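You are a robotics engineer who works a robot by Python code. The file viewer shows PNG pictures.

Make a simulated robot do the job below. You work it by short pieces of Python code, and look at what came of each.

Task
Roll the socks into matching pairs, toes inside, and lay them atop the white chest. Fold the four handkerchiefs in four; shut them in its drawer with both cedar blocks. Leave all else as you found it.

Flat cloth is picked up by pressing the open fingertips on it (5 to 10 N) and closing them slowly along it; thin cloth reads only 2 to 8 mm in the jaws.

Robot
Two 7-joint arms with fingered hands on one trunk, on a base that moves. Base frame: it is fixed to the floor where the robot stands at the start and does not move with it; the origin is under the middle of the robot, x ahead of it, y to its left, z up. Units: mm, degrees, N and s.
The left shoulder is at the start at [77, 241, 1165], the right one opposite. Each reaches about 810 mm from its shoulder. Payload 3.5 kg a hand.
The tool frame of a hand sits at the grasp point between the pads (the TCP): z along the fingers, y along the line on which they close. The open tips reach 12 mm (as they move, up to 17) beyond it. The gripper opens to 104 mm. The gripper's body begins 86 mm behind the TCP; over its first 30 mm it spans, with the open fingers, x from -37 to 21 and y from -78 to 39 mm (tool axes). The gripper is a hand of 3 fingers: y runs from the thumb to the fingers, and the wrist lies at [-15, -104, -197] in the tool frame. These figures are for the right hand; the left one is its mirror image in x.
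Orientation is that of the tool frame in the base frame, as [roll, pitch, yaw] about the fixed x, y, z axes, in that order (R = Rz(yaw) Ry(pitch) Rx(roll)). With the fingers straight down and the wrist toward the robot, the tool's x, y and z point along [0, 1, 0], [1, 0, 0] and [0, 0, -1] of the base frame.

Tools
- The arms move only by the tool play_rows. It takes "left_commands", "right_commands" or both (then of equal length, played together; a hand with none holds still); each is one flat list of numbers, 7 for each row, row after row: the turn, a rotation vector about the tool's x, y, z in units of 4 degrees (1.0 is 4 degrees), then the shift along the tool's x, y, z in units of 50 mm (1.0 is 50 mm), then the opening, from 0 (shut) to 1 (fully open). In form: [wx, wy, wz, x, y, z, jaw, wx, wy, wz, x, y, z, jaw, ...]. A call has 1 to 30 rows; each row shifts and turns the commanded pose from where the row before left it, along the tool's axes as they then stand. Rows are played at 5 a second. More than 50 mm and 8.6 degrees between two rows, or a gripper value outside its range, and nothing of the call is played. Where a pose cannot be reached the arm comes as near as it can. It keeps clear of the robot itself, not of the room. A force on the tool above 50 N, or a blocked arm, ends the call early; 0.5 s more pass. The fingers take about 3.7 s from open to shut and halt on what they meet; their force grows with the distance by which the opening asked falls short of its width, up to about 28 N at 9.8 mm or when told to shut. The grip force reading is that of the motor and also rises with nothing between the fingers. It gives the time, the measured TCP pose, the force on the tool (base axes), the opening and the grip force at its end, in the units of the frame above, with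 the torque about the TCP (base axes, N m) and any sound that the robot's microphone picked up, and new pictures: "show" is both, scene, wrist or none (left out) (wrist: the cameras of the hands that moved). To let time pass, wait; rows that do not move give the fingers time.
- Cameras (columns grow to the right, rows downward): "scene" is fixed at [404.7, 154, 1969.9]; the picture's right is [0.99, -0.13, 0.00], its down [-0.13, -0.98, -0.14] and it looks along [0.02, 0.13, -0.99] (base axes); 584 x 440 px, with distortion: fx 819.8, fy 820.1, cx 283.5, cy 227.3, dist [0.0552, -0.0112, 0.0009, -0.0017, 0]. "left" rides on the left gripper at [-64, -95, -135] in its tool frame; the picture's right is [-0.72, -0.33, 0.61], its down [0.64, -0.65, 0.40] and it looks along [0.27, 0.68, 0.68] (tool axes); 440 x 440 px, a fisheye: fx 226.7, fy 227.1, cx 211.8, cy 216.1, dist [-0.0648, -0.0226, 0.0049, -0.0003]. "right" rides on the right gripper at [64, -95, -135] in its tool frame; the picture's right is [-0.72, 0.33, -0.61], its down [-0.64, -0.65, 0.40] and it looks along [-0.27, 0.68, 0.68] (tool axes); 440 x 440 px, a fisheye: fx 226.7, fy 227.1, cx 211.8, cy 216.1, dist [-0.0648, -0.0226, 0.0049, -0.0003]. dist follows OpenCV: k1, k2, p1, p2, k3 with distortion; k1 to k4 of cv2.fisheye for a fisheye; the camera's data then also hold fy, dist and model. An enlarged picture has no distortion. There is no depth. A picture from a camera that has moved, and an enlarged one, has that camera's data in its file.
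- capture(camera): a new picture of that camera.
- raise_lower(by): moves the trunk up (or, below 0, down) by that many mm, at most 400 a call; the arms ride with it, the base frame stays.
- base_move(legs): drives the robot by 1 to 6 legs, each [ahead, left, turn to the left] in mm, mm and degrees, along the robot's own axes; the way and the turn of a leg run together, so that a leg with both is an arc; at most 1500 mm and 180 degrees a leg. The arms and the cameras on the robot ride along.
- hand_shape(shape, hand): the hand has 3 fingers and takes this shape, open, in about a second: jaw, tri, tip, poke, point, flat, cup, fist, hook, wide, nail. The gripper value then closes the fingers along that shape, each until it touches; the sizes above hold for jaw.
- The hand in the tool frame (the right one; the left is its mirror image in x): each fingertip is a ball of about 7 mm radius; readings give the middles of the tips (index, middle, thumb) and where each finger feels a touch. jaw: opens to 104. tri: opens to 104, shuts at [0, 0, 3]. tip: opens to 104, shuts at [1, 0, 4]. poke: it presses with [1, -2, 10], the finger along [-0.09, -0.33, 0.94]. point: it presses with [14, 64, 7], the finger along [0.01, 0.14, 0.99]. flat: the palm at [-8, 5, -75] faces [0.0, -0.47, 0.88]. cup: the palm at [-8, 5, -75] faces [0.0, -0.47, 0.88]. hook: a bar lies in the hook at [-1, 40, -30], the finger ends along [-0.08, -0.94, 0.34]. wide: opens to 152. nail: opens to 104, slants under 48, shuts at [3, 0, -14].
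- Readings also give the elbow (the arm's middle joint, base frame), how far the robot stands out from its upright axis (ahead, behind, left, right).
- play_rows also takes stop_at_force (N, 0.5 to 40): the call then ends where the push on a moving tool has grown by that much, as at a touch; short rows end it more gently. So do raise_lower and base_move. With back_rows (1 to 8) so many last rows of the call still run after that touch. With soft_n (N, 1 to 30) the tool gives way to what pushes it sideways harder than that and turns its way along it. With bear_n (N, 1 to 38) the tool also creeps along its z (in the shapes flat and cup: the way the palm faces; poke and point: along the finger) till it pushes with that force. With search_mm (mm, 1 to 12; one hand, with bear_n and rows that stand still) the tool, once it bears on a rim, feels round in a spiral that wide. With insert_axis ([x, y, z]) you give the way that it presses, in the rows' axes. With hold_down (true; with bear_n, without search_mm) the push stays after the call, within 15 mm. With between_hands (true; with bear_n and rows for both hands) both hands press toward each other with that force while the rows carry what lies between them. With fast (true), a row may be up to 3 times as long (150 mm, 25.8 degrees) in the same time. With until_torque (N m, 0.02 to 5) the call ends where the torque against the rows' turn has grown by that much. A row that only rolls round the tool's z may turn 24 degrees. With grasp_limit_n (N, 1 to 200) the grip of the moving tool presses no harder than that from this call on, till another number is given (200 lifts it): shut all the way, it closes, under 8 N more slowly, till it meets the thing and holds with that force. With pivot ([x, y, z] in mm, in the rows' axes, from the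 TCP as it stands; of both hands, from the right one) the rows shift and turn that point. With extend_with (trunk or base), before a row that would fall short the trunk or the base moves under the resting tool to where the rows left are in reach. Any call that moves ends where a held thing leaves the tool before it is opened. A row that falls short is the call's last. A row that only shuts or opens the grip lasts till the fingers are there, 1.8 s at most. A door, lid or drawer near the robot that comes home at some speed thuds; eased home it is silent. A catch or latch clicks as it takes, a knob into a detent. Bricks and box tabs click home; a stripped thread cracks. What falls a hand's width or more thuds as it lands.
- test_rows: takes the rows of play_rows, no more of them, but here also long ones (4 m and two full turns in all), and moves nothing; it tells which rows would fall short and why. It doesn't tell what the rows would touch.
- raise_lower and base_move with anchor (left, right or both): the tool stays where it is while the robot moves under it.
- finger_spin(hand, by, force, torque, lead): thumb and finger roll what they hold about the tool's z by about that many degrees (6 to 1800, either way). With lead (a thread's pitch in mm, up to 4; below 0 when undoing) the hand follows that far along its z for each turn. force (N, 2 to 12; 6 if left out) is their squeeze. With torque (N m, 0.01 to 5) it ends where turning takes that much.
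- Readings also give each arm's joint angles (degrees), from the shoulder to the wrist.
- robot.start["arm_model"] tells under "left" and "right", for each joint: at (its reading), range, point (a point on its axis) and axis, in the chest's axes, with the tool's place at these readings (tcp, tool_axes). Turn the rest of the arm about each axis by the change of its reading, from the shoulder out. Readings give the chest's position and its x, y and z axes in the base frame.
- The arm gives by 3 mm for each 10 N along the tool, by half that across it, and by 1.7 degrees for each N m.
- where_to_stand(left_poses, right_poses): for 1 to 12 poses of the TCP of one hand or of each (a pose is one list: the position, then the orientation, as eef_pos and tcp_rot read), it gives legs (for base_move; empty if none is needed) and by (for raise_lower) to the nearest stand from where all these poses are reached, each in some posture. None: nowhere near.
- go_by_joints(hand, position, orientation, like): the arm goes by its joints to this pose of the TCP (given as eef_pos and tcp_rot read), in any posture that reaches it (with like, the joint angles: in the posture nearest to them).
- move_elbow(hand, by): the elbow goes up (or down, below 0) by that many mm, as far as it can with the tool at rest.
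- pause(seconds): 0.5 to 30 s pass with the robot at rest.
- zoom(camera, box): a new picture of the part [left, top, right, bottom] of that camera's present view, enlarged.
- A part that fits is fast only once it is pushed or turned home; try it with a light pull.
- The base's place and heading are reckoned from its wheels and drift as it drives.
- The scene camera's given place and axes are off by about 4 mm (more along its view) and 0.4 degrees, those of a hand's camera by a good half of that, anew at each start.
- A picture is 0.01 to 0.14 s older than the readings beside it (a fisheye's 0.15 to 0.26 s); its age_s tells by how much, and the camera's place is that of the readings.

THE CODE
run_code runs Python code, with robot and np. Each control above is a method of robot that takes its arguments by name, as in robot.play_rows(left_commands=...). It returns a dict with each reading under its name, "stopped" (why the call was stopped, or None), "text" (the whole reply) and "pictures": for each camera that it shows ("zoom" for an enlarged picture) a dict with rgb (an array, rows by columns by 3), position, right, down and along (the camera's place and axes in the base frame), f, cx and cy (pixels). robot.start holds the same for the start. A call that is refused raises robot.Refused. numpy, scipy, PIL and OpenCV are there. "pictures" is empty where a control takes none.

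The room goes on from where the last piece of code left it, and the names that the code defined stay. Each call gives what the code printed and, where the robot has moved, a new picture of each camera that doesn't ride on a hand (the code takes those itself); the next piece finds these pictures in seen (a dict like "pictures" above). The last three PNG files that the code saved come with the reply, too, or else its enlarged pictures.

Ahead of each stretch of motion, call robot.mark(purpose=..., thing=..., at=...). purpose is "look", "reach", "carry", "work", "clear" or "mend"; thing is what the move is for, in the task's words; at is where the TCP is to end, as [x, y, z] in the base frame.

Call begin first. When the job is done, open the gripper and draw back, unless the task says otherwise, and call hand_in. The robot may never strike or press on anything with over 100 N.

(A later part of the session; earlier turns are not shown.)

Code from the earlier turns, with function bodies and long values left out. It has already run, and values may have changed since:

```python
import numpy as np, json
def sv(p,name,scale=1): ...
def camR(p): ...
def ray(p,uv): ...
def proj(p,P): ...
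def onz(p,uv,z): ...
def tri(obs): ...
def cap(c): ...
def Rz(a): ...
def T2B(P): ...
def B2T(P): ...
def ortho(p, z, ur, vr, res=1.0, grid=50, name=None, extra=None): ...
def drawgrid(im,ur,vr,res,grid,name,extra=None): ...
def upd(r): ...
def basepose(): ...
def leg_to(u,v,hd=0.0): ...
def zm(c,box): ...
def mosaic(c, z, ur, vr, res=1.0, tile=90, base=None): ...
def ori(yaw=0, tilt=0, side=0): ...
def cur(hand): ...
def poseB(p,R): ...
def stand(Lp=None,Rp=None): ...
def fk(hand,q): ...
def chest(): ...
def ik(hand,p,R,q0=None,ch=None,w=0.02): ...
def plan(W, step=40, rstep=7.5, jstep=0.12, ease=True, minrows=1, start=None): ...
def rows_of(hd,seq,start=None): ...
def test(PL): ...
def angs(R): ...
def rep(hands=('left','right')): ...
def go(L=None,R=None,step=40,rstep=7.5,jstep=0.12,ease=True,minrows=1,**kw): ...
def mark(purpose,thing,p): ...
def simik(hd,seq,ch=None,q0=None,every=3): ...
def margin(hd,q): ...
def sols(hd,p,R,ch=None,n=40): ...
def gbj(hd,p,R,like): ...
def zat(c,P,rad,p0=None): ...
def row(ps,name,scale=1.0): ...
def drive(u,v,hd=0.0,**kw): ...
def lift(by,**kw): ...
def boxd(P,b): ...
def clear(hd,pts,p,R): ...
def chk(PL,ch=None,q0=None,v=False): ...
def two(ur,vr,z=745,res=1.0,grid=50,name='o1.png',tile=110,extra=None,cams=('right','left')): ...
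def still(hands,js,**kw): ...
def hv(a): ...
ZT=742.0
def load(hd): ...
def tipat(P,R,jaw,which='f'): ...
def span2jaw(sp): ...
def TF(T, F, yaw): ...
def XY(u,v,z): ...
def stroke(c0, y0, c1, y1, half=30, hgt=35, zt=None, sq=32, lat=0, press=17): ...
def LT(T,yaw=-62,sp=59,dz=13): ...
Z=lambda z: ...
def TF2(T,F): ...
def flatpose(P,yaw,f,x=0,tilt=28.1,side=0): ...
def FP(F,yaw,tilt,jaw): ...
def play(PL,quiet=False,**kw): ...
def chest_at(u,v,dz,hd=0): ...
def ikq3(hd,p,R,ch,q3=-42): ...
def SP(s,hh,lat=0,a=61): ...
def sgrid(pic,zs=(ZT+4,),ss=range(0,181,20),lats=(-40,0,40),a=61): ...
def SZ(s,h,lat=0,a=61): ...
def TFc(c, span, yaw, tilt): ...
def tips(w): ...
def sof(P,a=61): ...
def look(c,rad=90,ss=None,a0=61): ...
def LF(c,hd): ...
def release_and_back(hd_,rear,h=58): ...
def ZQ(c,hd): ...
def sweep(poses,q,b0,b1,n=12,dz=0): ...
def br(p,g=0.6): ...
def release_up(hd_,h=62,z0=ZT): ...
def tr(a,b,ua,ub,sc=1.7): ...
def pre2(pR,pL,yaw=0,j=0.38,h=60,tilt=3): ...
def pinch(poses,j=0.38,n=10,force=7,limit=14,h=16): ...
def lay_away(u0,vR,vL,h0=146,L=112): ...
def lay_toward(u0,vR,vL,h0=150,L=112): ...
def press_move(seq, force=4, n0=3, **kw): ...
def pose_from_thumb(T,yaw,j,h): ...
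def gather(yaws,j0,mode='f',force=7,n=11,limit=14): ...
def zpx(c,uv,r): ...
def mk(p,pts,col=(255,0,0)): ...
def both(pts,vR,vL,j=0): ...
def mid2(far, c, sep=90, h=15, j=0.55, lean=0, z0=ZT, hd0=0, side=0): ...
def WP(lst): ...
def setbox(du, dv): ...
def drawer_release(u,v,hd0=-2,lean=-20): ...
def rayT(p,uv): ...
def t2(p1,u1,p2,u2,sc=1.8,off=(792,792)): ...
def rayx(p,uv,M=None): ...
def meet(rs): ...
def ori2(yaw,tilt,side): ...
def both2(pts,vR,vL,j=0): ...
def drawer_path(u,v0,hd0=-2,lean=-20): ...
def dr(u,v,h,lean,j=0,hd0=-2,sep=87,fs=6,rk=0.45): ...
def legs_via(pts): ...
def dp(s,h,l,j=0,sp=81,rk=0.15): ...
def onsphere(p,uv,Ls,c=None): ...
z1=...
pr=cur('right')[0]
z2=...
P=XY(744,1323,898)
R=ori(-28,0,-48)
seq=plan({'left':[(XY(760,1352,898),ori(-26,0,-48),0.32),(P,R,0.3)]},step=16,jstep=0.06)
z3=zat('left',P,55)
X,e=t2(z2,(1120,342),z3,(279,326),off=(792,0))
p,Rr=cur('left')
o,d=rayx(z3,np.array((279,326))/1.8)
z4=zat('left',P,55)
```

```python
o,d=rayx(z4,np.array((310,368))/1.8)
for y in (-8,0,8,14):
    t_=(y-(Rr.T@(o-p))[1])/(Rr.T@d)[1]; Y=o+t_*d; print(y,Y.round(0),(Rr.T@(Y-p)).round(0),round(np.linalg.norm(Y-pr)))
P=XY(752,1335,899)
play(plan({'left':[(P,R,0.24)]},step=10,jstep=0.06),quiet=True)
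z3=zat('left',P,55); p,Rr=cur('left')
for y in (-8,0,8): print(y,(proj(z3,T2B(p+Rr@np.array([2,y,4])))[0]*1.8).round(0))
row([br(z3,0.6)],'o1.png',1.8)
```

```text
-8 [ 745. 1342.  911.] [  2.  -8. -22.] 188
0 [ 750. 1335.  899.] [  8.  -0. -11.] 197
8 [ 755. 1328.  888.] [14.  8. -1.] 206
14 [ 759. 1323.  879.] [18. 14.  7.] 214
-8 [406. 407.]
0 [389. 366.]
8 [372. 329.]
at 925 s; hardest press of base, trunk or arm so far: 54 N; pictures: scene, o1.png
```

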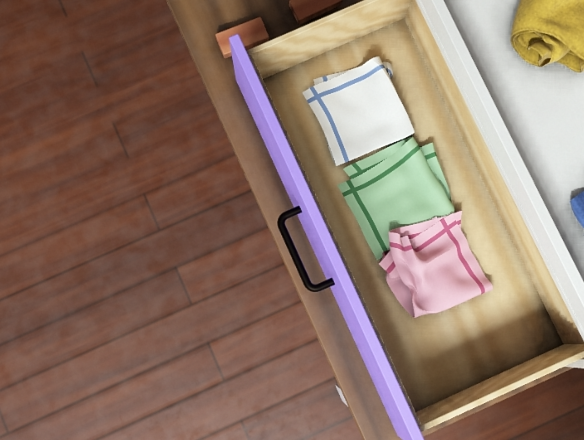

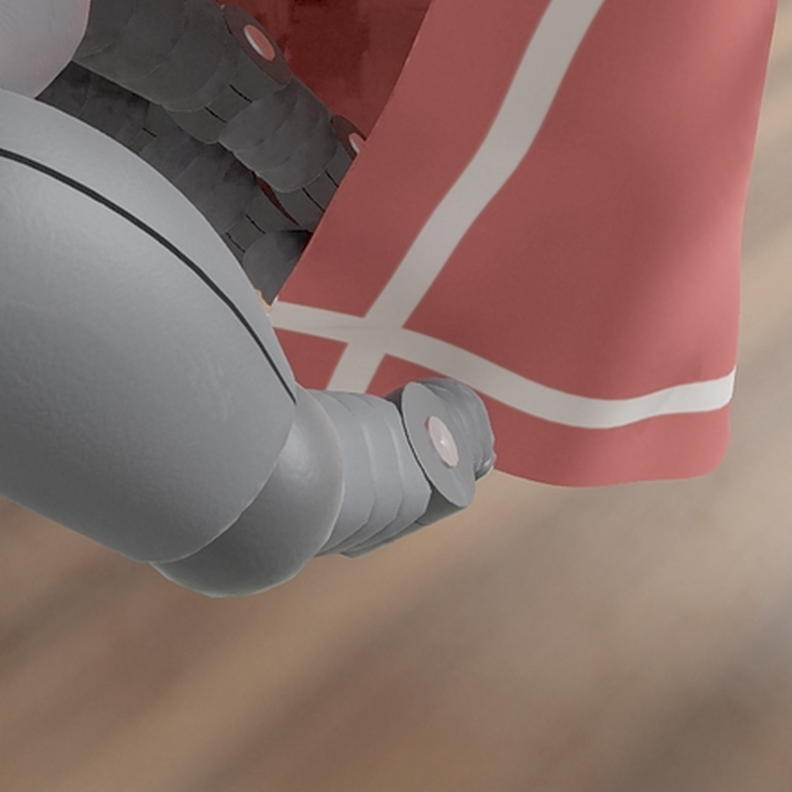

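```python
still(['left'],[0.18,0.12,0.06,0,0,0],grasp_limit_n=14)
z3=zat('left',cur('left')[0],50); row([br(z3,0.6)],'o2.png',1.5)
W={'right':[(XY(765,1262,1068),ori2(68,42,-26),0),(XY(724,1242,1012),ori(30,10,0),0)],
   'left':[(XY(742,1390,935),ori(-29,4,-28),0),(XY(724,1444,1012),ori(-30,10,0),0)]}
PL=plan(W,step=20,rstep=6.5); chk(PL); t=test(PL).split('\n')[0]; print(t)
print([round(np.linalg.norm(a[0]-b[0])) for a,b in zip(PL['left'],PL['right'])])
if t.startswith('every'):
    mark('work','red handkerchief',XY(724,1242,1012)); play(PL); upd(robot.pause(seconds=1.0))
    a2=cap('right'); b2=cap('left'); row([br(a2,0.8),br(b2,0.8)],'o1.png',1.8)
```

```text
left p [ 752.4 1335.1  899. ] yaw/tilt/side [-28.2   0.5 -47.9] F [-0.7  0.3 -1.1] w 3.8 grip 14.3 tips [[-6.2, 7.7, 3.2], [10.4, 5.4, 2.3], [-1.0, -3.9, 0.5]] q [77.1, 45.1, -88.9, 103.8, 88.6, -23.1, 40.9] elb [ 591. 1756. 1078.]
t 930.2 stopped None []
right rows 15 ikerr 72.1 jmargin 2 clear ('fore-table', 149, 0) q [ 142.   34. -145.  120.  162.    5.  -33.] elb [ 522.  929. 1323.]
left rows 15 ikerr 0.0 jmargin 5 clear ('hand-table', 181, 0) q [100.  57. -85. 139.  53. -69.  63.] elb [ 568. 1801. 1170.]
every row is in reach
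[195, 193, 191, 189, 188, 187, 186, 185, 185, 187, 189, 192, 195, 199, 202]
right p [ 723.7 1242.5 1012.3] yaw/tilt/side [29.5 10.1 -0.2] F [0.7 0.5 1. ] w 0.0 grip 14.1 tips [[2.3, -1.1, 3.2], [-9.6, 0.9, 3.3], [-2.3, -9.5, 4.2]] q [59.0, 27.2, -39.9, 131.3, 42.8, -96.3, 34.0] elb [ 543.  963. 1005.]
left p [ 724.5 1443.9 1012.3] yaw/tilt/side [-30.3  10.    0.2] F [-0.3  1.   0.1] w 1.0 grip 14.3 tips [[-7.2, 8.2, 4.0], [10.7, 4.1, 2.9], [-1.4, -4.3, 1.5]] q [101.3, 56.6, -86.9, 138.7, 53.4, -67.8, 63.6] elb [ 568. 1801. 1175.]
t 935.3 stopped None []
at 936 s; hardest press of base, trunk or arm so far: 54 N; pictures: scene, o2.png, o1.png
```

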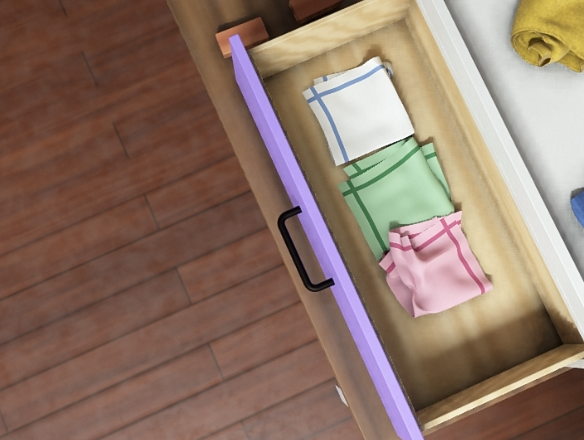

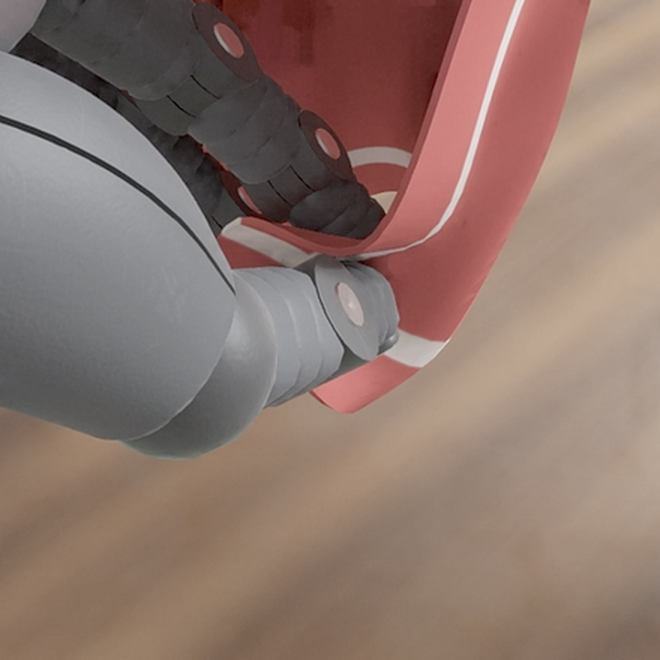

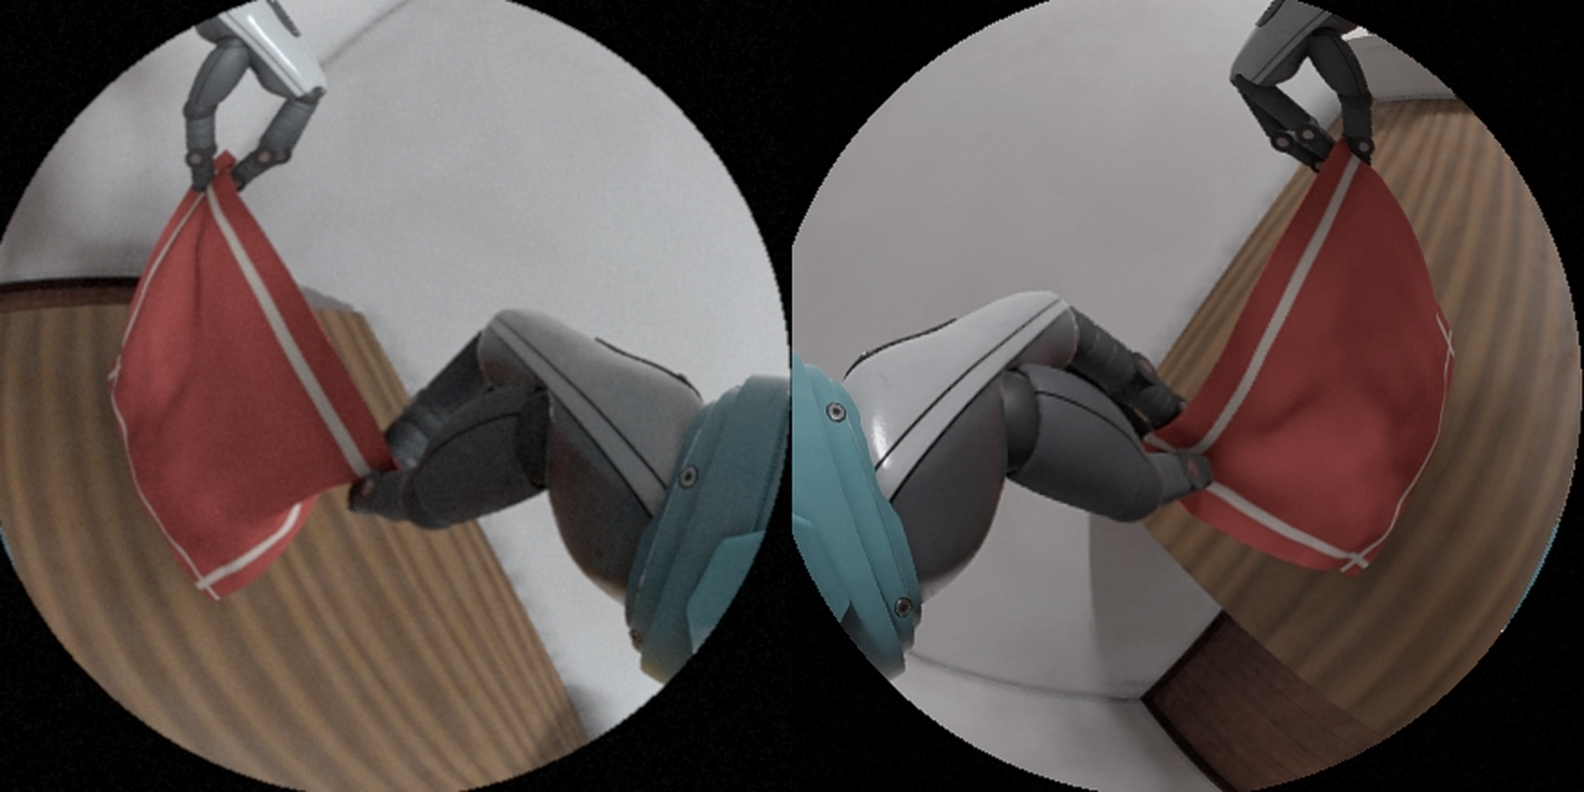

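```python
print(tr(a2,b2,(218,600),(1440,315),1.8),tr(a2,b2,(110,378),(1360,575),1.8))
W=both2([(722,256,28,8,14,0),(745,234,27,8,20,0),(778,212,26,6,20,0),(830,170,25,4,20,0),(893,118,24,2,20,0)],1239,1447)
PL=plan(W,step=14,rstep=5); chk(PL); t=test(PL).split('\n')[0]; print(t)
if t.startswith('every'):
    mark('work','red handkerchief',XY(893,1239,ZT+118)); play(PL)
    a2=cap('right'); b2=cap('left'); row([br(a2,0.8),br(b2,0.8)],'o2.png',1.8)
    two((660,940),(1170,1530),z=744,res=0.6)
```

```text
(array([ 708., 1211.,  830.]), array([6.9, 6.9])) (array([ 721., 1452.,  756.]), array([1.4, 1.4]))
right rows 22 ikerr 0.0 jmargin 9 clear ('hand-table', 163, 21) q [ 66.  13. -62.  80.  20. -73.  23.] elb [ 580. 1040. 1012.]
left rows 22 ikerr 0.0 jmargin 5 clear ('hand-table', 169, 21) q [ 88.  37. -95.  88.  54. -47.  46.] elb [ 625. 1718. 1115.]
every row is in reach
right p [ 893.  1240.   859.9] yaw/tilt/side [ 23.1   2.4 -20. ] F [0.6 1.2 1.1] w 0.0 grip 14.1 tips [[2.3, -1.1, 3.2], [-9.6, 0.9, 3.3], [-2.3, -9.5, 4.2]] q [64.6, 12.2, -61.0, 80.2, 18.9, -73.5, 22.5] elb [ 579. 1042. 1009.]
left p [ 892.4 1447.   859.2] yaw/tilt/side [-23.8   1.9  -0.2] F [-0.6  0.9  0.6] w 1.0 grip 14.1 tips [[-7.2, 8.2, 4.0], [10.7, 4.1, 2.9], [-1.4, -4.3, 1.5]] q [87.9, 36.6, -95.0, 88.0, 53.9, -47.4, 46.2] elb [ 625. 1718. 1114.]
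t 941.2 stopped None []
at 941 s; hardest press of base, trunk or arm so far: 54 N; pictures: scene, o2.png, o1.png
```

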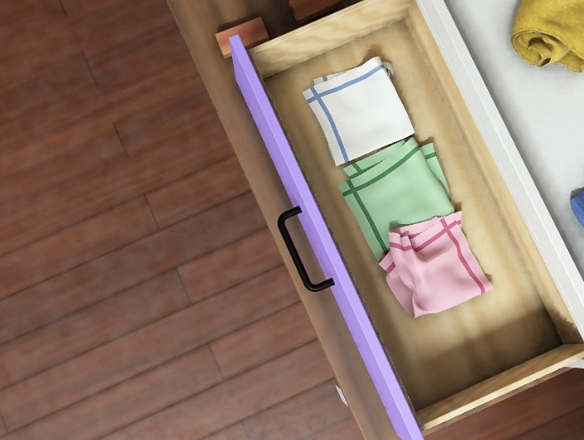

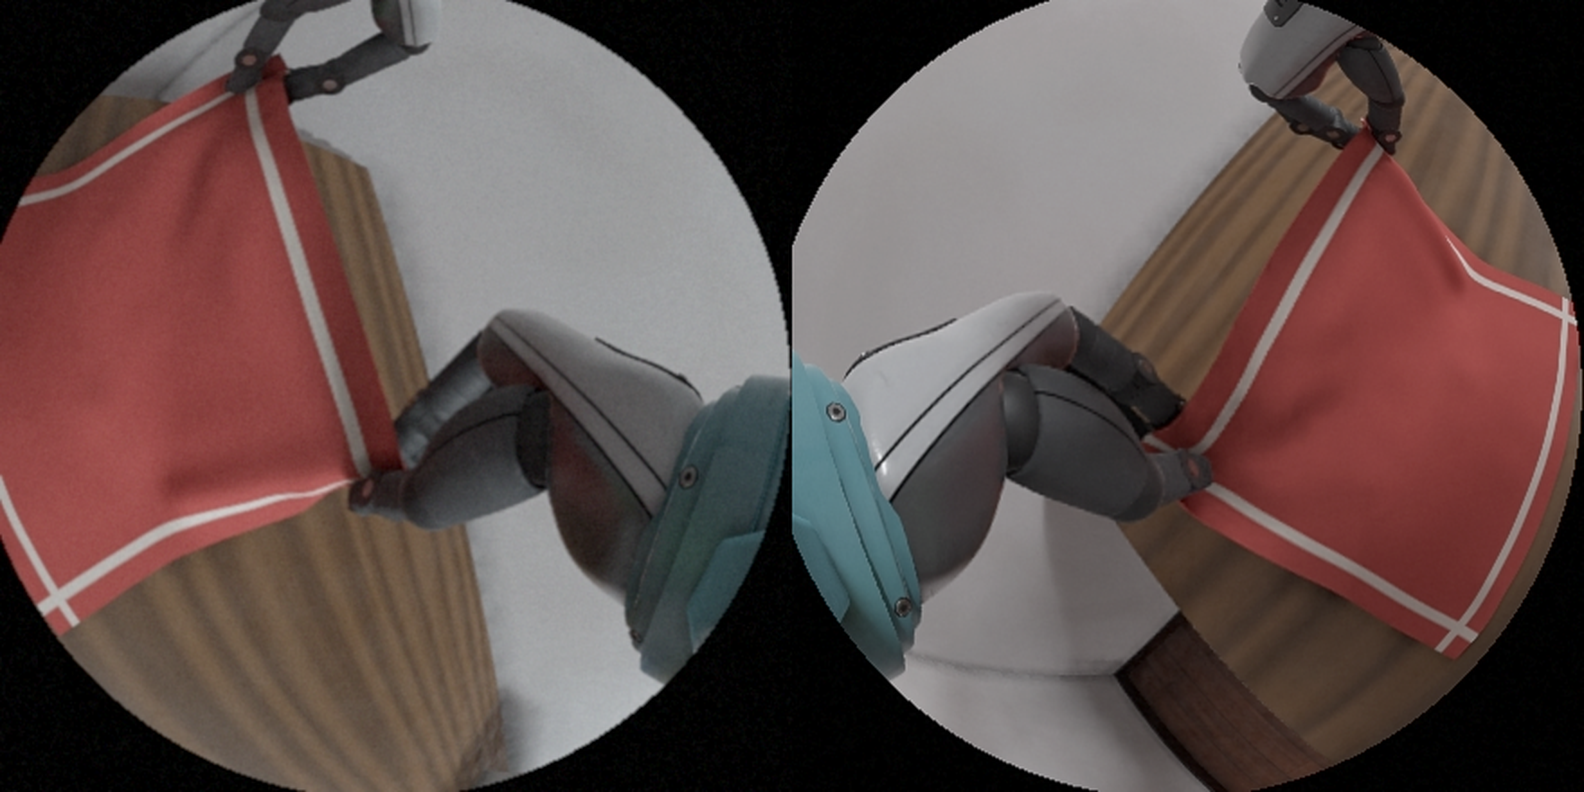

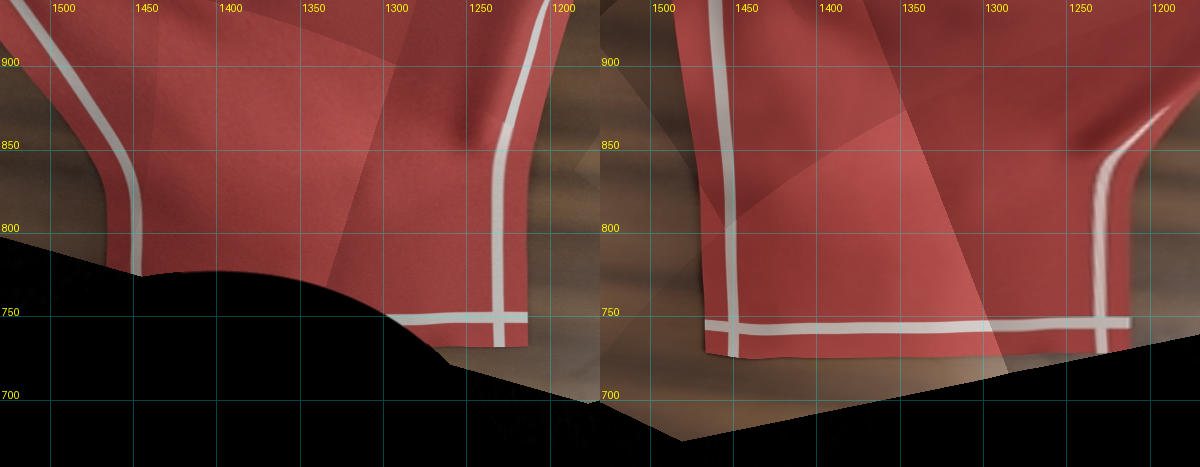

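```python
W=both2([(894,108,24,4,20,0),(858,107,26,12,18,0),(818,95,28,20,16,0),(787,70,30,27,14,0),(768,42,32,32,12,0),(759,19,33,35,10,0)],1236,1444)
PL=plan(W,step=13,rstep=5); chk(PL); t=test(PL).split('\n')[0]; print(t)
if t.startswith('every'):
    mark('work','red handkerchief',XY(759,1236,ZT+19)); play(PL)
    a2=cap('right'); b2=cap('left'); row([br(a2,0.7),br(b2,0.7)],'o2.png',1.8)
    two((680,900),(1170,1510),z=744,res=0.6)
```

```text
right rows 17 ikerr 0.0 jmargin 32 clear ('cam-table', 36, 16) q [ 21.  33. -52. 105. -30. -26.  55.] elb [386. 950. 910.]
left rows 17 ikerr 0.0 jmargin 28 clear ('hand-table', 39, 16) q [ 36.  51. -76. 108. -48. -31. 100.] elb [ 479. 1787.  981.]
every row is in reach
right p [ 758.5 1235.6  762.8] yaw/tilt/side [27.4 35.1 -8.3] F [0.7 0.9 3.8] w 0.0 grip 13.9 tips [[3.8, -1.1, 3.3], [-9.6, 0.9, 3.3], [-2.3, -9.5, 4.2]] q [22.4, 34.3, -54.8, 105.4, -30.2, -27.2, 56.9] elb [393. 944. 915.]
left p [ 759.1 1444.3  761.6] yaw/tilt/side [-33.3  35.    0.2] F [-1.   0.1  0.4] w 1.0 grip 14.4 tips [[-7.2, 8.2, 4.0], [10.7, 4.1, 2.9], [-1.4, -4.3, 1.5]] q [37.3, 51.1, -76.8, 108.3, -48.4, -31.2, 100.8] elb [ 482. 1789.  983.]
t 945.1 stopped None []
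at 945 s; hardest press of base, trunk or arm so far: 54 N; pictures: scene, o2.png, o1.png
```

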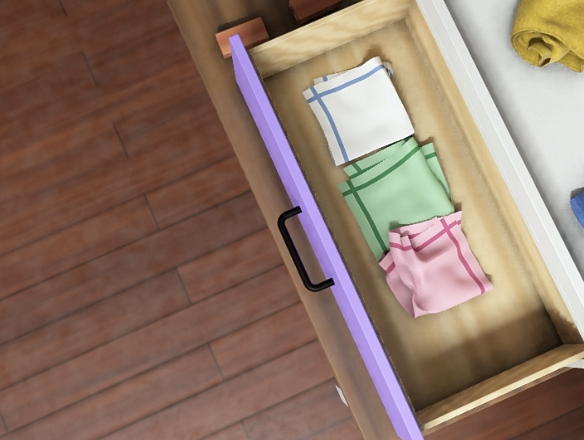

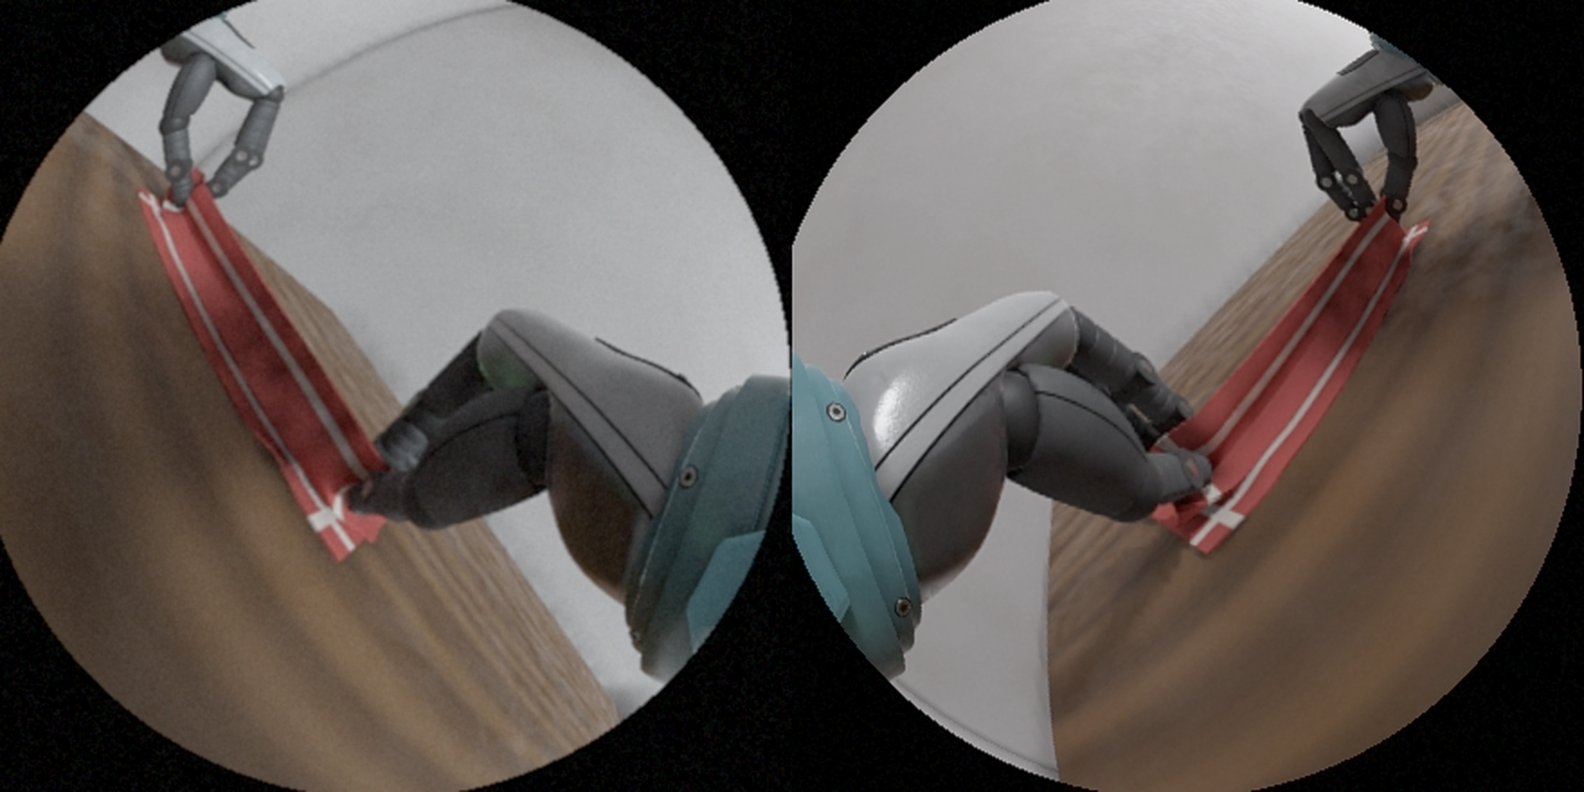

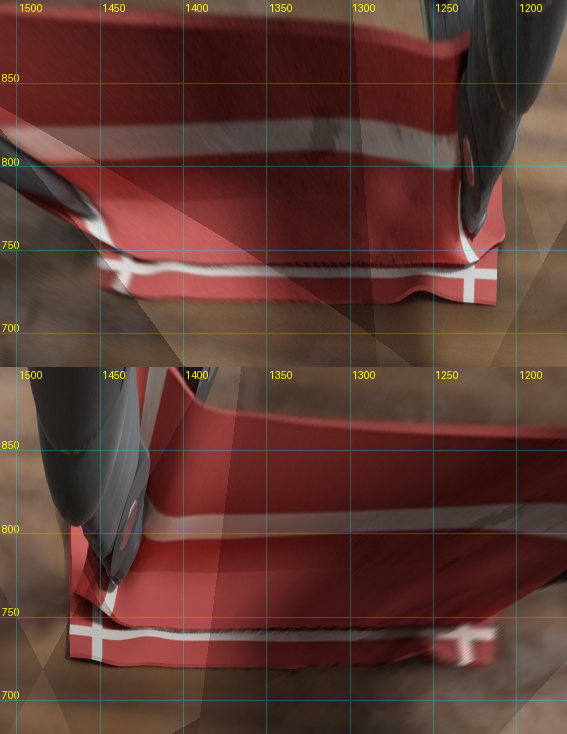

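```python
W={'right':[],'left':[]}
for du,dh,j,t,sr in ((-12,3,0.15,35,9),(-30,10,0.28,33,7),(-36,45,0.3,24,4),(-10,125,0.36,6,0)):
    w=both2([(759+du,19+dh,34 if dh<100 else 42,t,sr,0)],1235,1446,j)
    for h in W: W[h]+=w[h]
PL=plan(W,step=22,rstep=6,jstep=0.05); chk(PL); t=test(PL).split('\n')[0]; print(t)
if t.startswith('every'):
    mark('clear','red handkerchief',XY(749,1235,ZT+144)); play(PL)
    a2=cap('right'); b2=cap('left'); row([br(a2,0.7),br(b2,0.7)],'o2.png',1.8)
    two((680,900),(1170,1510),z=746,res=0.5)
```

```text
right rows 13 ikerr 0.0 jmargin 21 clear ('cam-table', 39, 0) q [ 66.  42. -69. 116.  50. -59.  26.] elb [ 521.  903. 1042.]
left rows 13 ikerr 0.0 jmargin 15 clear ('hand-table', 39, 0) q [ 85.  55. -94. 124.  45. -48.  46.] elb [ 565. 1797. 1117.]
every row is in reach
right p [ 749.5 1234.3  884.8] yaw/tilt/side [41.7  6.1  0.2] F [0.6 0.7 0.4] w 36.4 grip 0.0 tips [[6.1, 25.7, 4.2], [-10.7, 26.2, 2.9], [-0.2, -25.8, 3.3]] q [68.5, 42.9, -72.4, 116.2, 50.0, -56.4, 27.7] elb [ 523.  900. 1052.]
left p [ 749.9 1446.2  886.1] yaw/tilt/side [-41.9   5.9  -0.2] F [-0.3  0.9  0.1] w 36.4 grip 0.0 tips [[-5.6, 24.4, 4.0], [11.2, 26.3, 3.9], [1.9, -25.1, 2.8]] q [86.2, 55.4, -94.8, 124.0, 45.6, -47.2, 46.0] elb [ 566. 1798. 1120.]
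t 948.2 stopped None []
at 948 s; hardest press of base, trunk or arm so far: 54 N; pictures: scene, o2.png, o1.png
```

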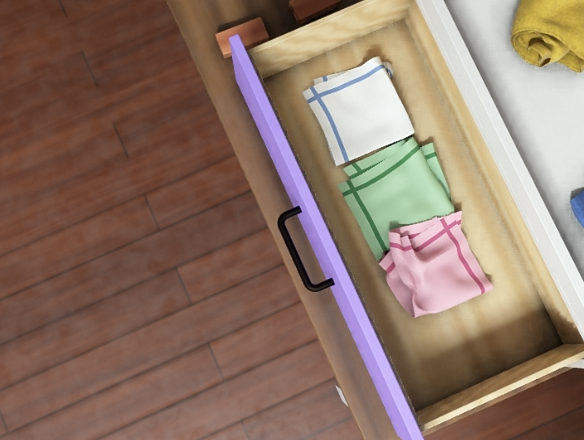

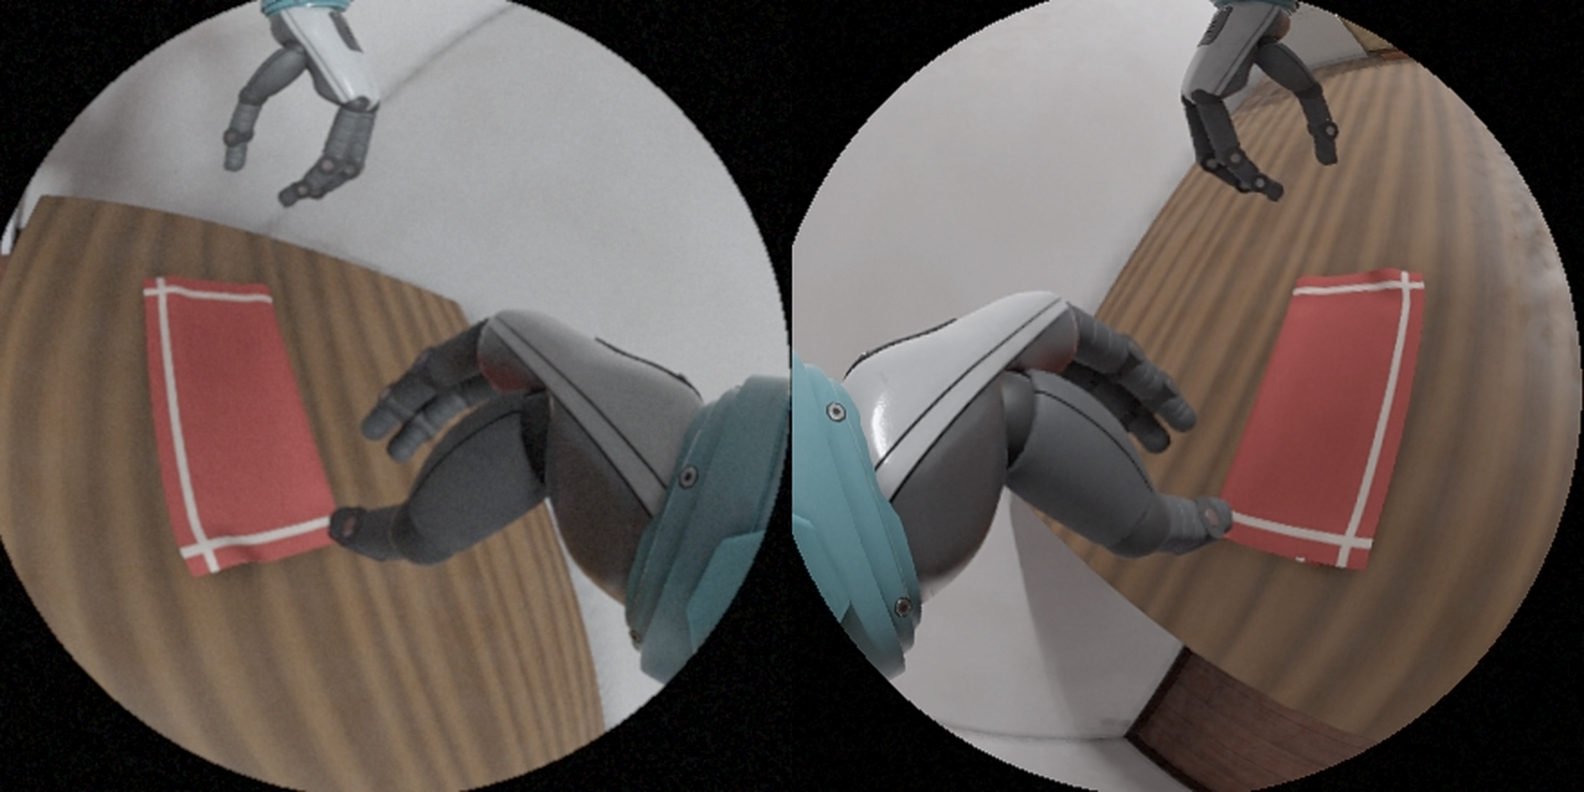

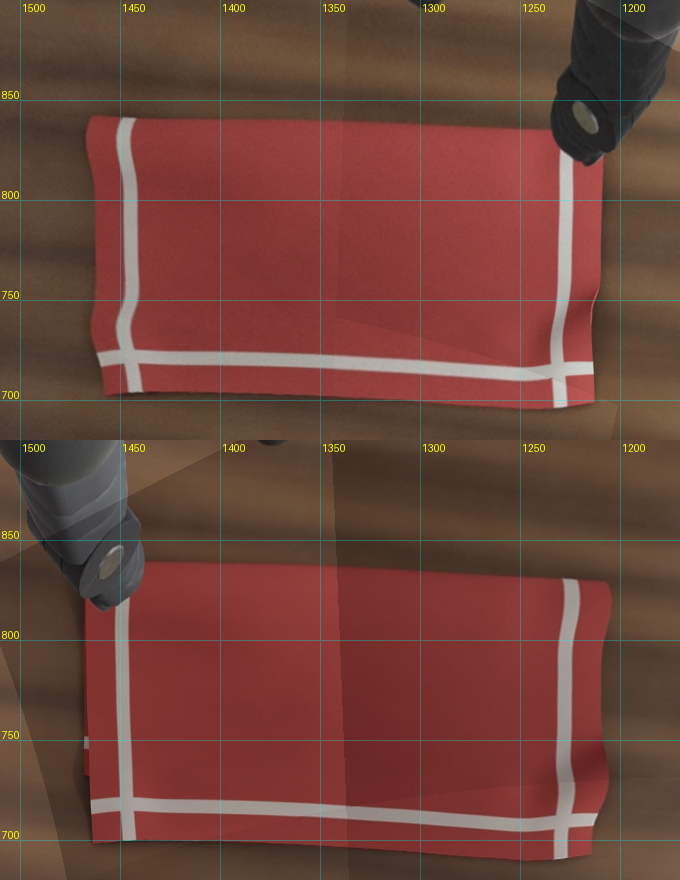

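```python
c=(782.5,1338); hd0=-2.5
m0={'right':(XY(815,1270,ZT+135),ori(68,3),0.44),'left':(XY(738,1405,ZT+135),ori(-70,3),0.44)}
m1=mid2('right',c,sep=98,h=90,j=0.52,hd0=hd0); m2=mid2('right',c,sep=78,h=48,j=0.55,hd0=hd0); m3=mid2('right',c,sep=76,h=16,j=0.55,hd0=hd0)
PL=plan(WP([m0,m1,m2,m3]),step=22,rstep=7,jstep=0.06); chk(PL); t=test(PL).split('\n')[0]; print(t)
if t.startswith('every'):
    mark('reach','red handkerchief',m3['right'][0]); play(PL,quiet=True)
    mark('work','red handkerchief',m3['right'][0]-XY(0,0,6))
    gather({'right':90+hd0,'left':-90+hd0},0.55,mode='c',n=12)
    a2=cap('right'); b2=cap('left'); row([br(a2,0.7),br(b2,0.7)],'o2.png',1.8)
```

```text
right rows 13 ikerr 0.0 jmargin 25 clear ('hand-table', 68, 12) q [ 70.   2. -72.  42.  92. -59. -66.] elb [ 595. 1099. 1025.]
left rows 13 ikerr 0.0 jmargin 21 clear ('hand-table', 68, 12) q [ 77.  26. -98.  82.  98. -40. -43.] elb [ 629. 1667. 1056.]
every row is in reach
right p [ 819.5 1338.5  751.3] yaw/tilt/side [87.9  0.4  0.1] F [0.2 2.1 6.2] w 14.7 grip 13.8 tips [[5.7, 9.7, 1.6], [-10.2, 13.4, 2.5], [2.6, -5.7, 0.4]] q [69.5, 0.7, -72.4, 39.5, 93.5, -58.7, -68.0] elb [ 594. 1104. 1023.]
left p [ 745.2 1338.2  752.3] yaw/tilt/side [-92.2   0.3   0.2] F [0.6 0.2 7.6] w 12.2 grip 14.5 tips [[-6.7, 9.8, 3.2], [12.1, 13.4, 1.5], [-1.1, -5.3, 1.0]] q [78.1, 25.3, -100.5, 81.4, 99.7, -37.5, -44.0] elb [ 632. 1663. 1058.]
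t 957.1 stopped None []
at 957 s; hardest press of base, trunk or arm so far: 54 N; pictures: scene, o2.png
```

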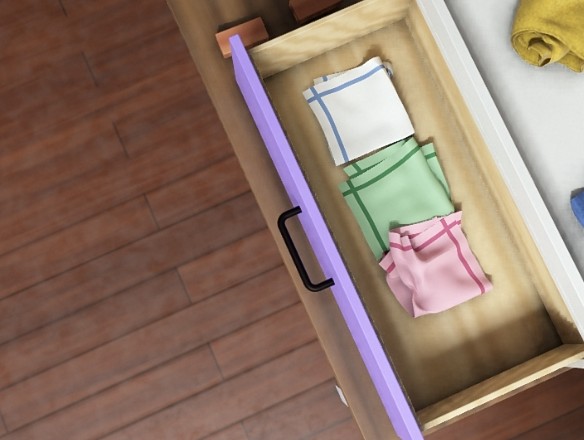

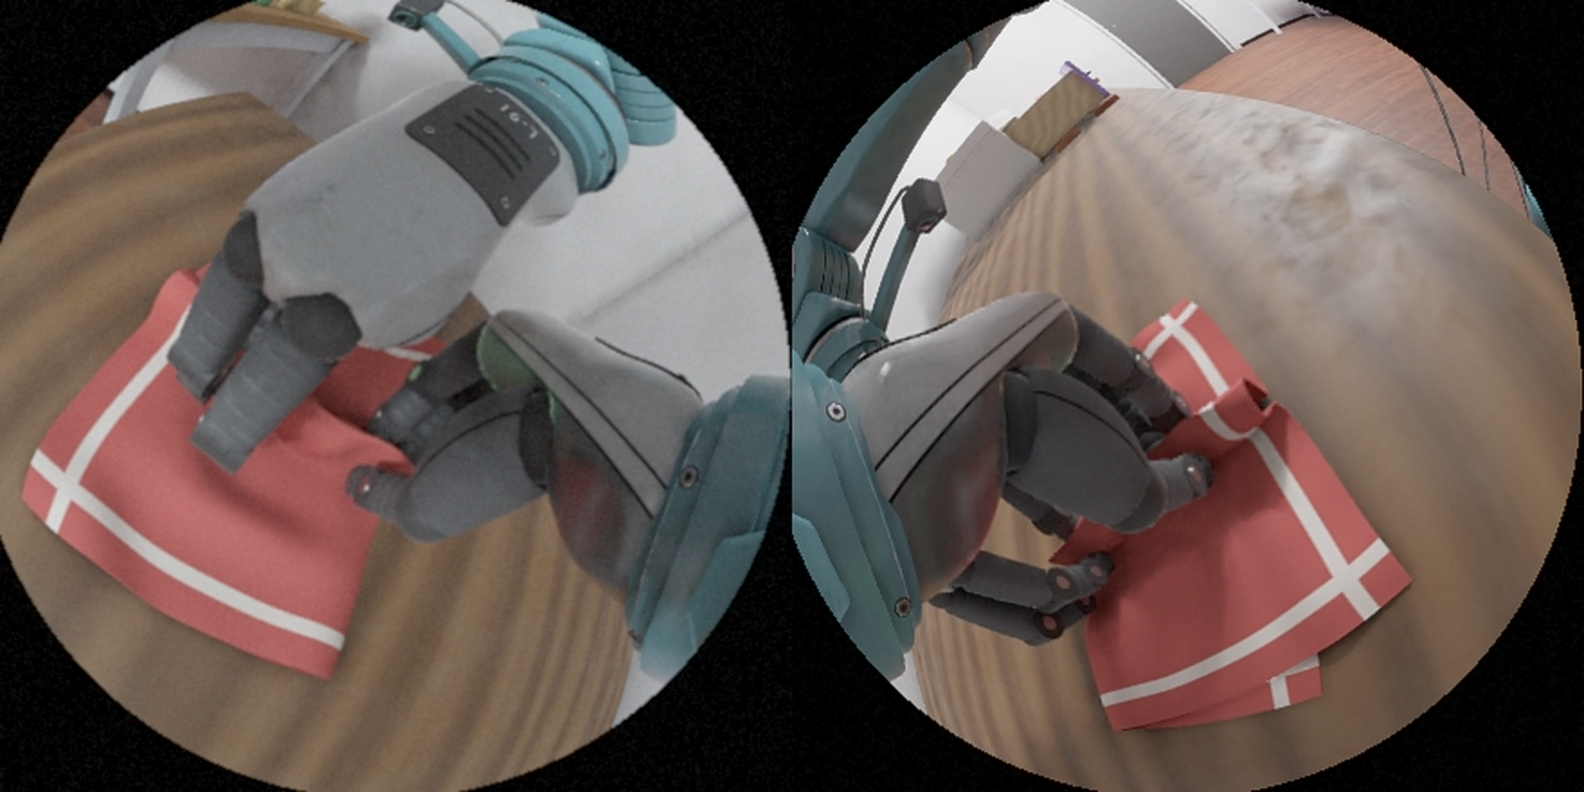

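```python
mark('carry','red handkerchief',XY(775,1336,1035))
PL=plan(WP([mid2('right',c,sep=76,h=35,j=0,hd0=hd0),mid2('right',(772,1338),sep=76,h=150,j=0,hd0=hd0),mid2('right',(738,1338),sep=76,h=1035-ZT,j=0,hd0=-4)]),step=18); chk(PL); t=test(PL).split('\n')[0]; print(t)
if t.startswith('every'):
    play(PL)
    P=XY(730,1338,985); z1=zat('right',P,85); z2=zat('left',P,85); row([br(z1,0.7),br(z2,0.6)],'o1.png',1.8)
```

```text
right rows 19 ikerr 0.0 jmargin 25 clear ('hand-table', 71, 0) q [ 93.  16. -67.  80.  97. -77. -27.] elb [ 618. 1023. 1143.]
left rows 19 ikerr 0.0 jmargin 37 clear ('hand-table', 72, 0) q [109.  34. -89. 107. 112. -58. -20.] elb [ 631. 1708. 1210.]
every row is in reach
right p [ 774.9 1335.5 1031.4] yaw/tilt/side [85.8 -0.2  0. ] F [ 0.5  0.7 -0.1] w 7.3 grip 14.2 tips [[7.7, 9.3, 3.1], [-11.0, 11.2, 4.2], [0.9, -4.6, 1.4]] q [92.1, 15.8, -67.3, 80.9, 96.3, -76.4, -27.0] elb [ 618. 1022. 1142.]
left p [ 700.  1340.6 1030.8] yaw/tilt/side [-94.2  -0.3   0. ] F [-0.1  1.1  0. ] w 7.3 grip 14.6 tips [[-6.2, 10.4, 4.0], [10.9, 11.0, 2.6], [-1.1, -5.3, 1.0]] q [108.1, 34.4, -89.5, 106.9, 110.8, -58.3, -20.5] elb [ 632. 1707. 1209.]
t 961.4 stopped None []
at 962 s; hardest press of base, trunk or arm so far: 54 N; pictures: scene, o1.png
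```

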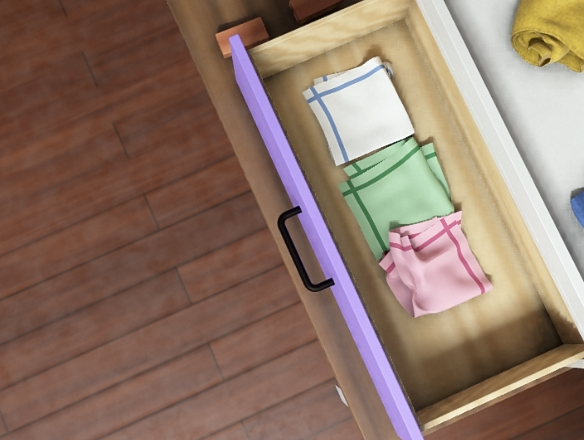

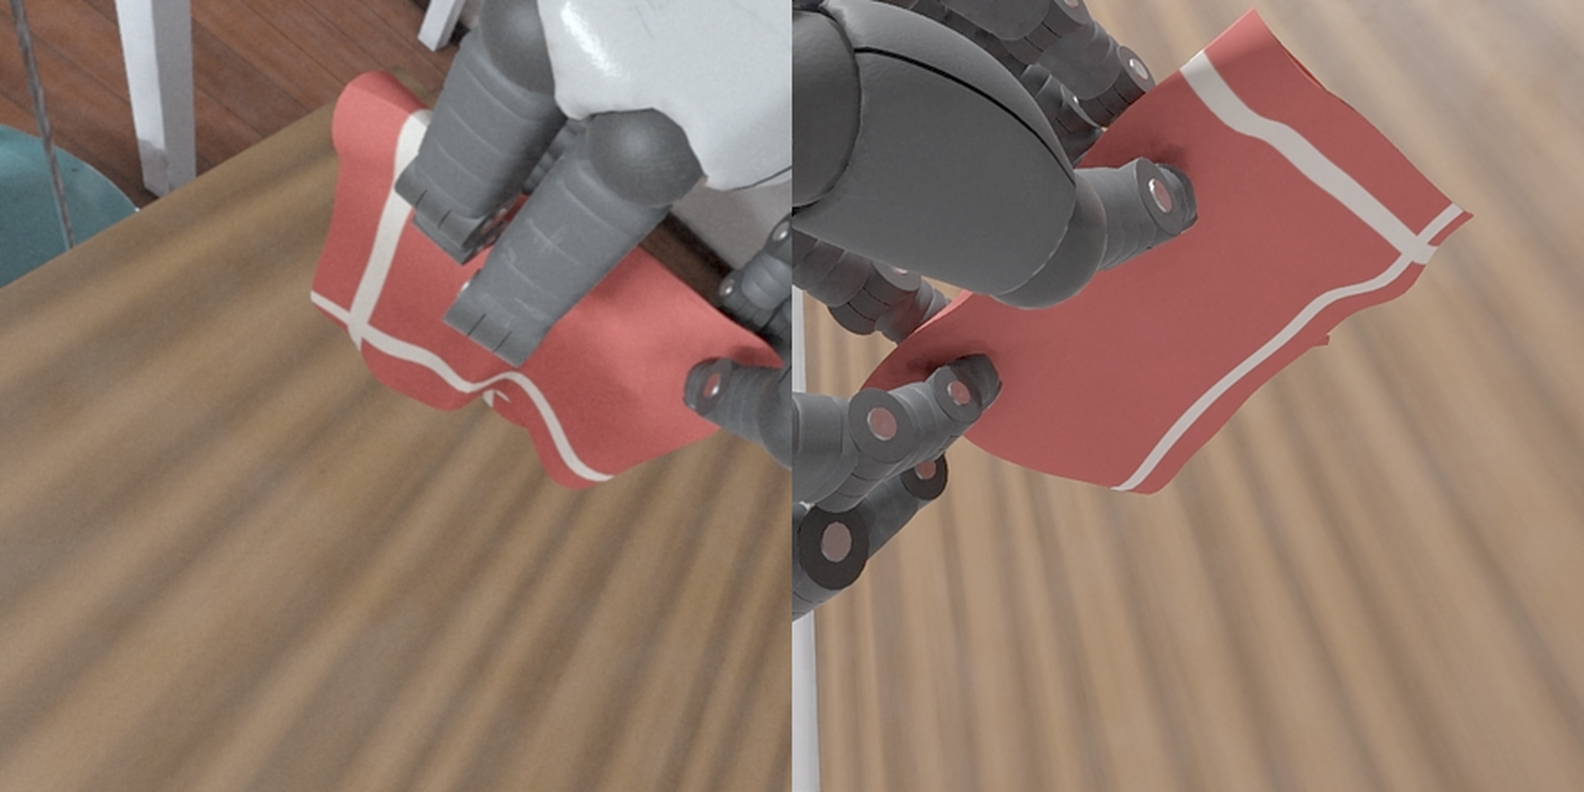

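```python
def onv(p,uv,vs):
    o,d=rayx(p,uv); return [(o+d*(v-o[1])/d[1]).round(0) for v in vs]
for nm,uv in (('outer corner',(1474,214)),('inner tip',(1328,343)),('far bottom',(1155,492))):
    print('L',nm,onv(z2,(np.array(uv)-[792,0])/1.8,(1335,1342,1350)))
for nm,uv in (('outer cross',(357,328)),('inner cross',(490,397)),('far bottom',(575,488)),('hem in',(505,388))):
    print('R',nm,onv(z1,np.array(uv)/1.8,(1325,1333,1341)))
z1b=zpx('right',proj(cap('right'),T2B(XY(710,1335,925)))[0],26); z2b=zpx('left',proj(cap('left'),T2B(XY(690,1342,930)))[0],30); row([br(z1b,0.7),br(z2b,0.6)],'o1.png',1.8)
```

```text
L outer corner [array([ 655., 1335.,  873.]), array([ 654., 1342.,  893.]), array([ 653., 1350.,  916.])]
L inner tip [array([ 732., 1335.,  863.]), array([ 726., 1342.,  883.]), array([ 719., 1350.,  907.])]
L far bottom [array([ 841., 1335.,  851.]), array([ 827., 1342.,  873.]), array([ 812., 1350.,  897.])]
R outer cross [array([ 686., 1325.,  939.]), array([ 684., 1333.,  915.]), array([ 683., 1341.,  892.])]
R inner cross [array([ 736., 1325.,  946.]), array([ 740., 1333.,  923.]), array([ 743., 1341.,  901.])]
R far bottom [array([ 796., 1325.,  902.]), array([ 806., 1333.,  874.]), array([ 815., 1341.,  847.])]
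R hem in [array([ 737., 1325.,  961.]), array([ 740., 1333.,  940.]), array([ 744., 1341.,  918.])]
at 962 s; hardest press of base, trunk or arm so far: 54 N; pictures: o1.png
```

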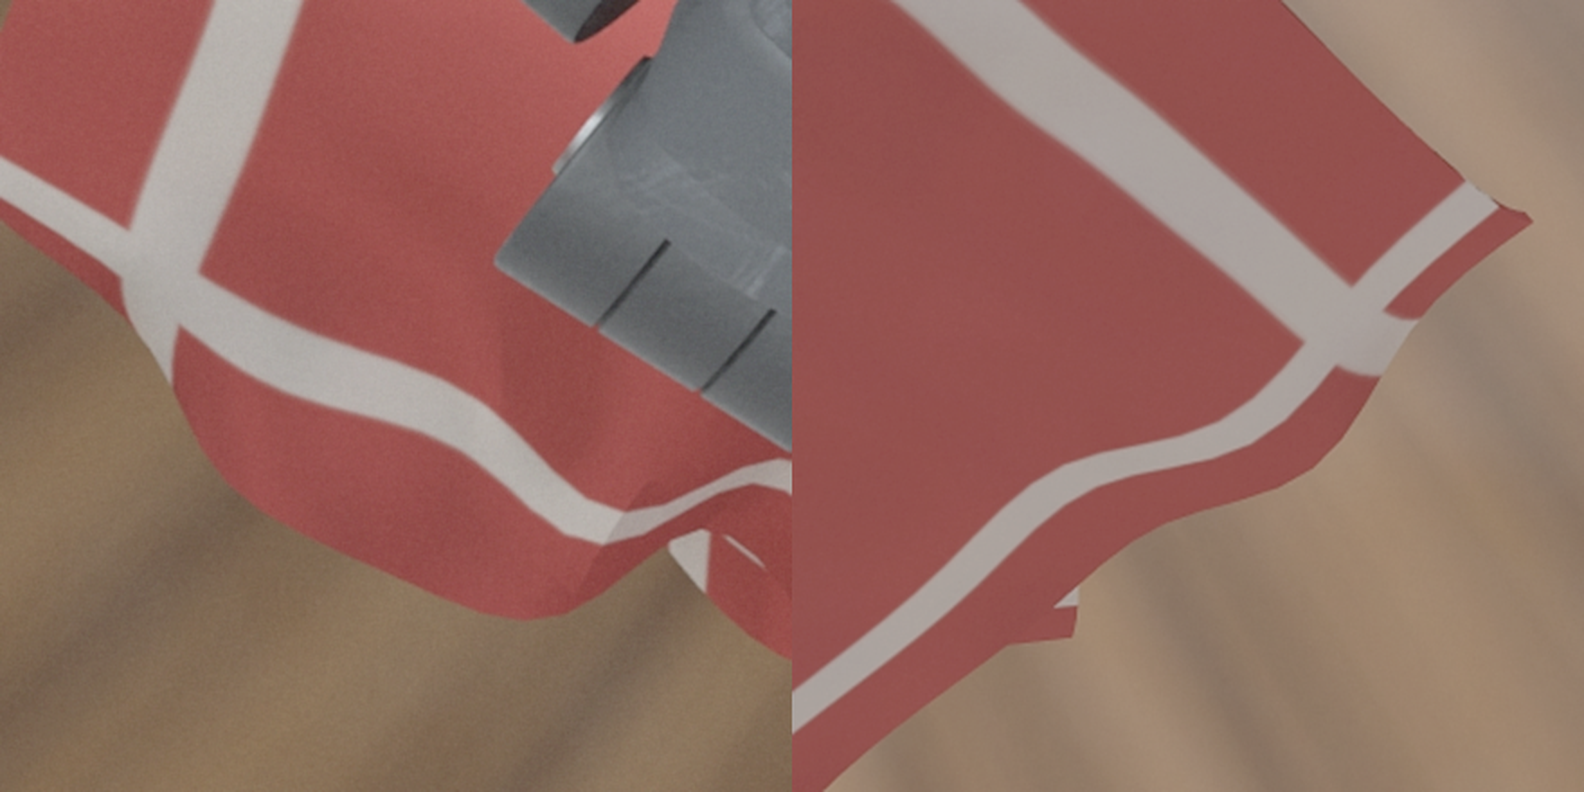

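```python
a=cap('right'); b=cap('left'); s=cap('scene')
row([br(a),br(b)],'o1.png',1.8)
row([s],'o2.png',1.5)
rep(['right','left'])
```

```text
right p [ 774.9 1335.5 1031.4] yaw/tilt/side [85.8 -0.2  0. ] F [ 0.5  0.7 -0.1] w 7.3 grip 14.2 tips [[7.7, 9.3, 3.1], [-11.0, 11.2, 4.2], [0.9, -4.6, 1.4]] q [92.1, 15.8, -67.3, 80.9, 96.3, -76.4, -27.0] elb [ 618. 1022. 1142.]
left p [ 700.  1340.6 1030.8] yaw/tilt/side [-94.2  -0.3   0. ] F [-0.1  1.1  0. ] w 7.3 grip 14.6 tips [[-6.2, 10.4, 4.0], [10.9, 11.0, 2.6], [-1.1, -5.3, 1.0]] q [108.1, 34.4, -89.5, 106.9, 110.8, -58.3, -20.5] elb [ 632. 1707. 1209.]
t 961.4 stopped None []
at 962 s; hardest press of base, trunk or arm so far: 54 N; pictures: o1.png, o2.png
```

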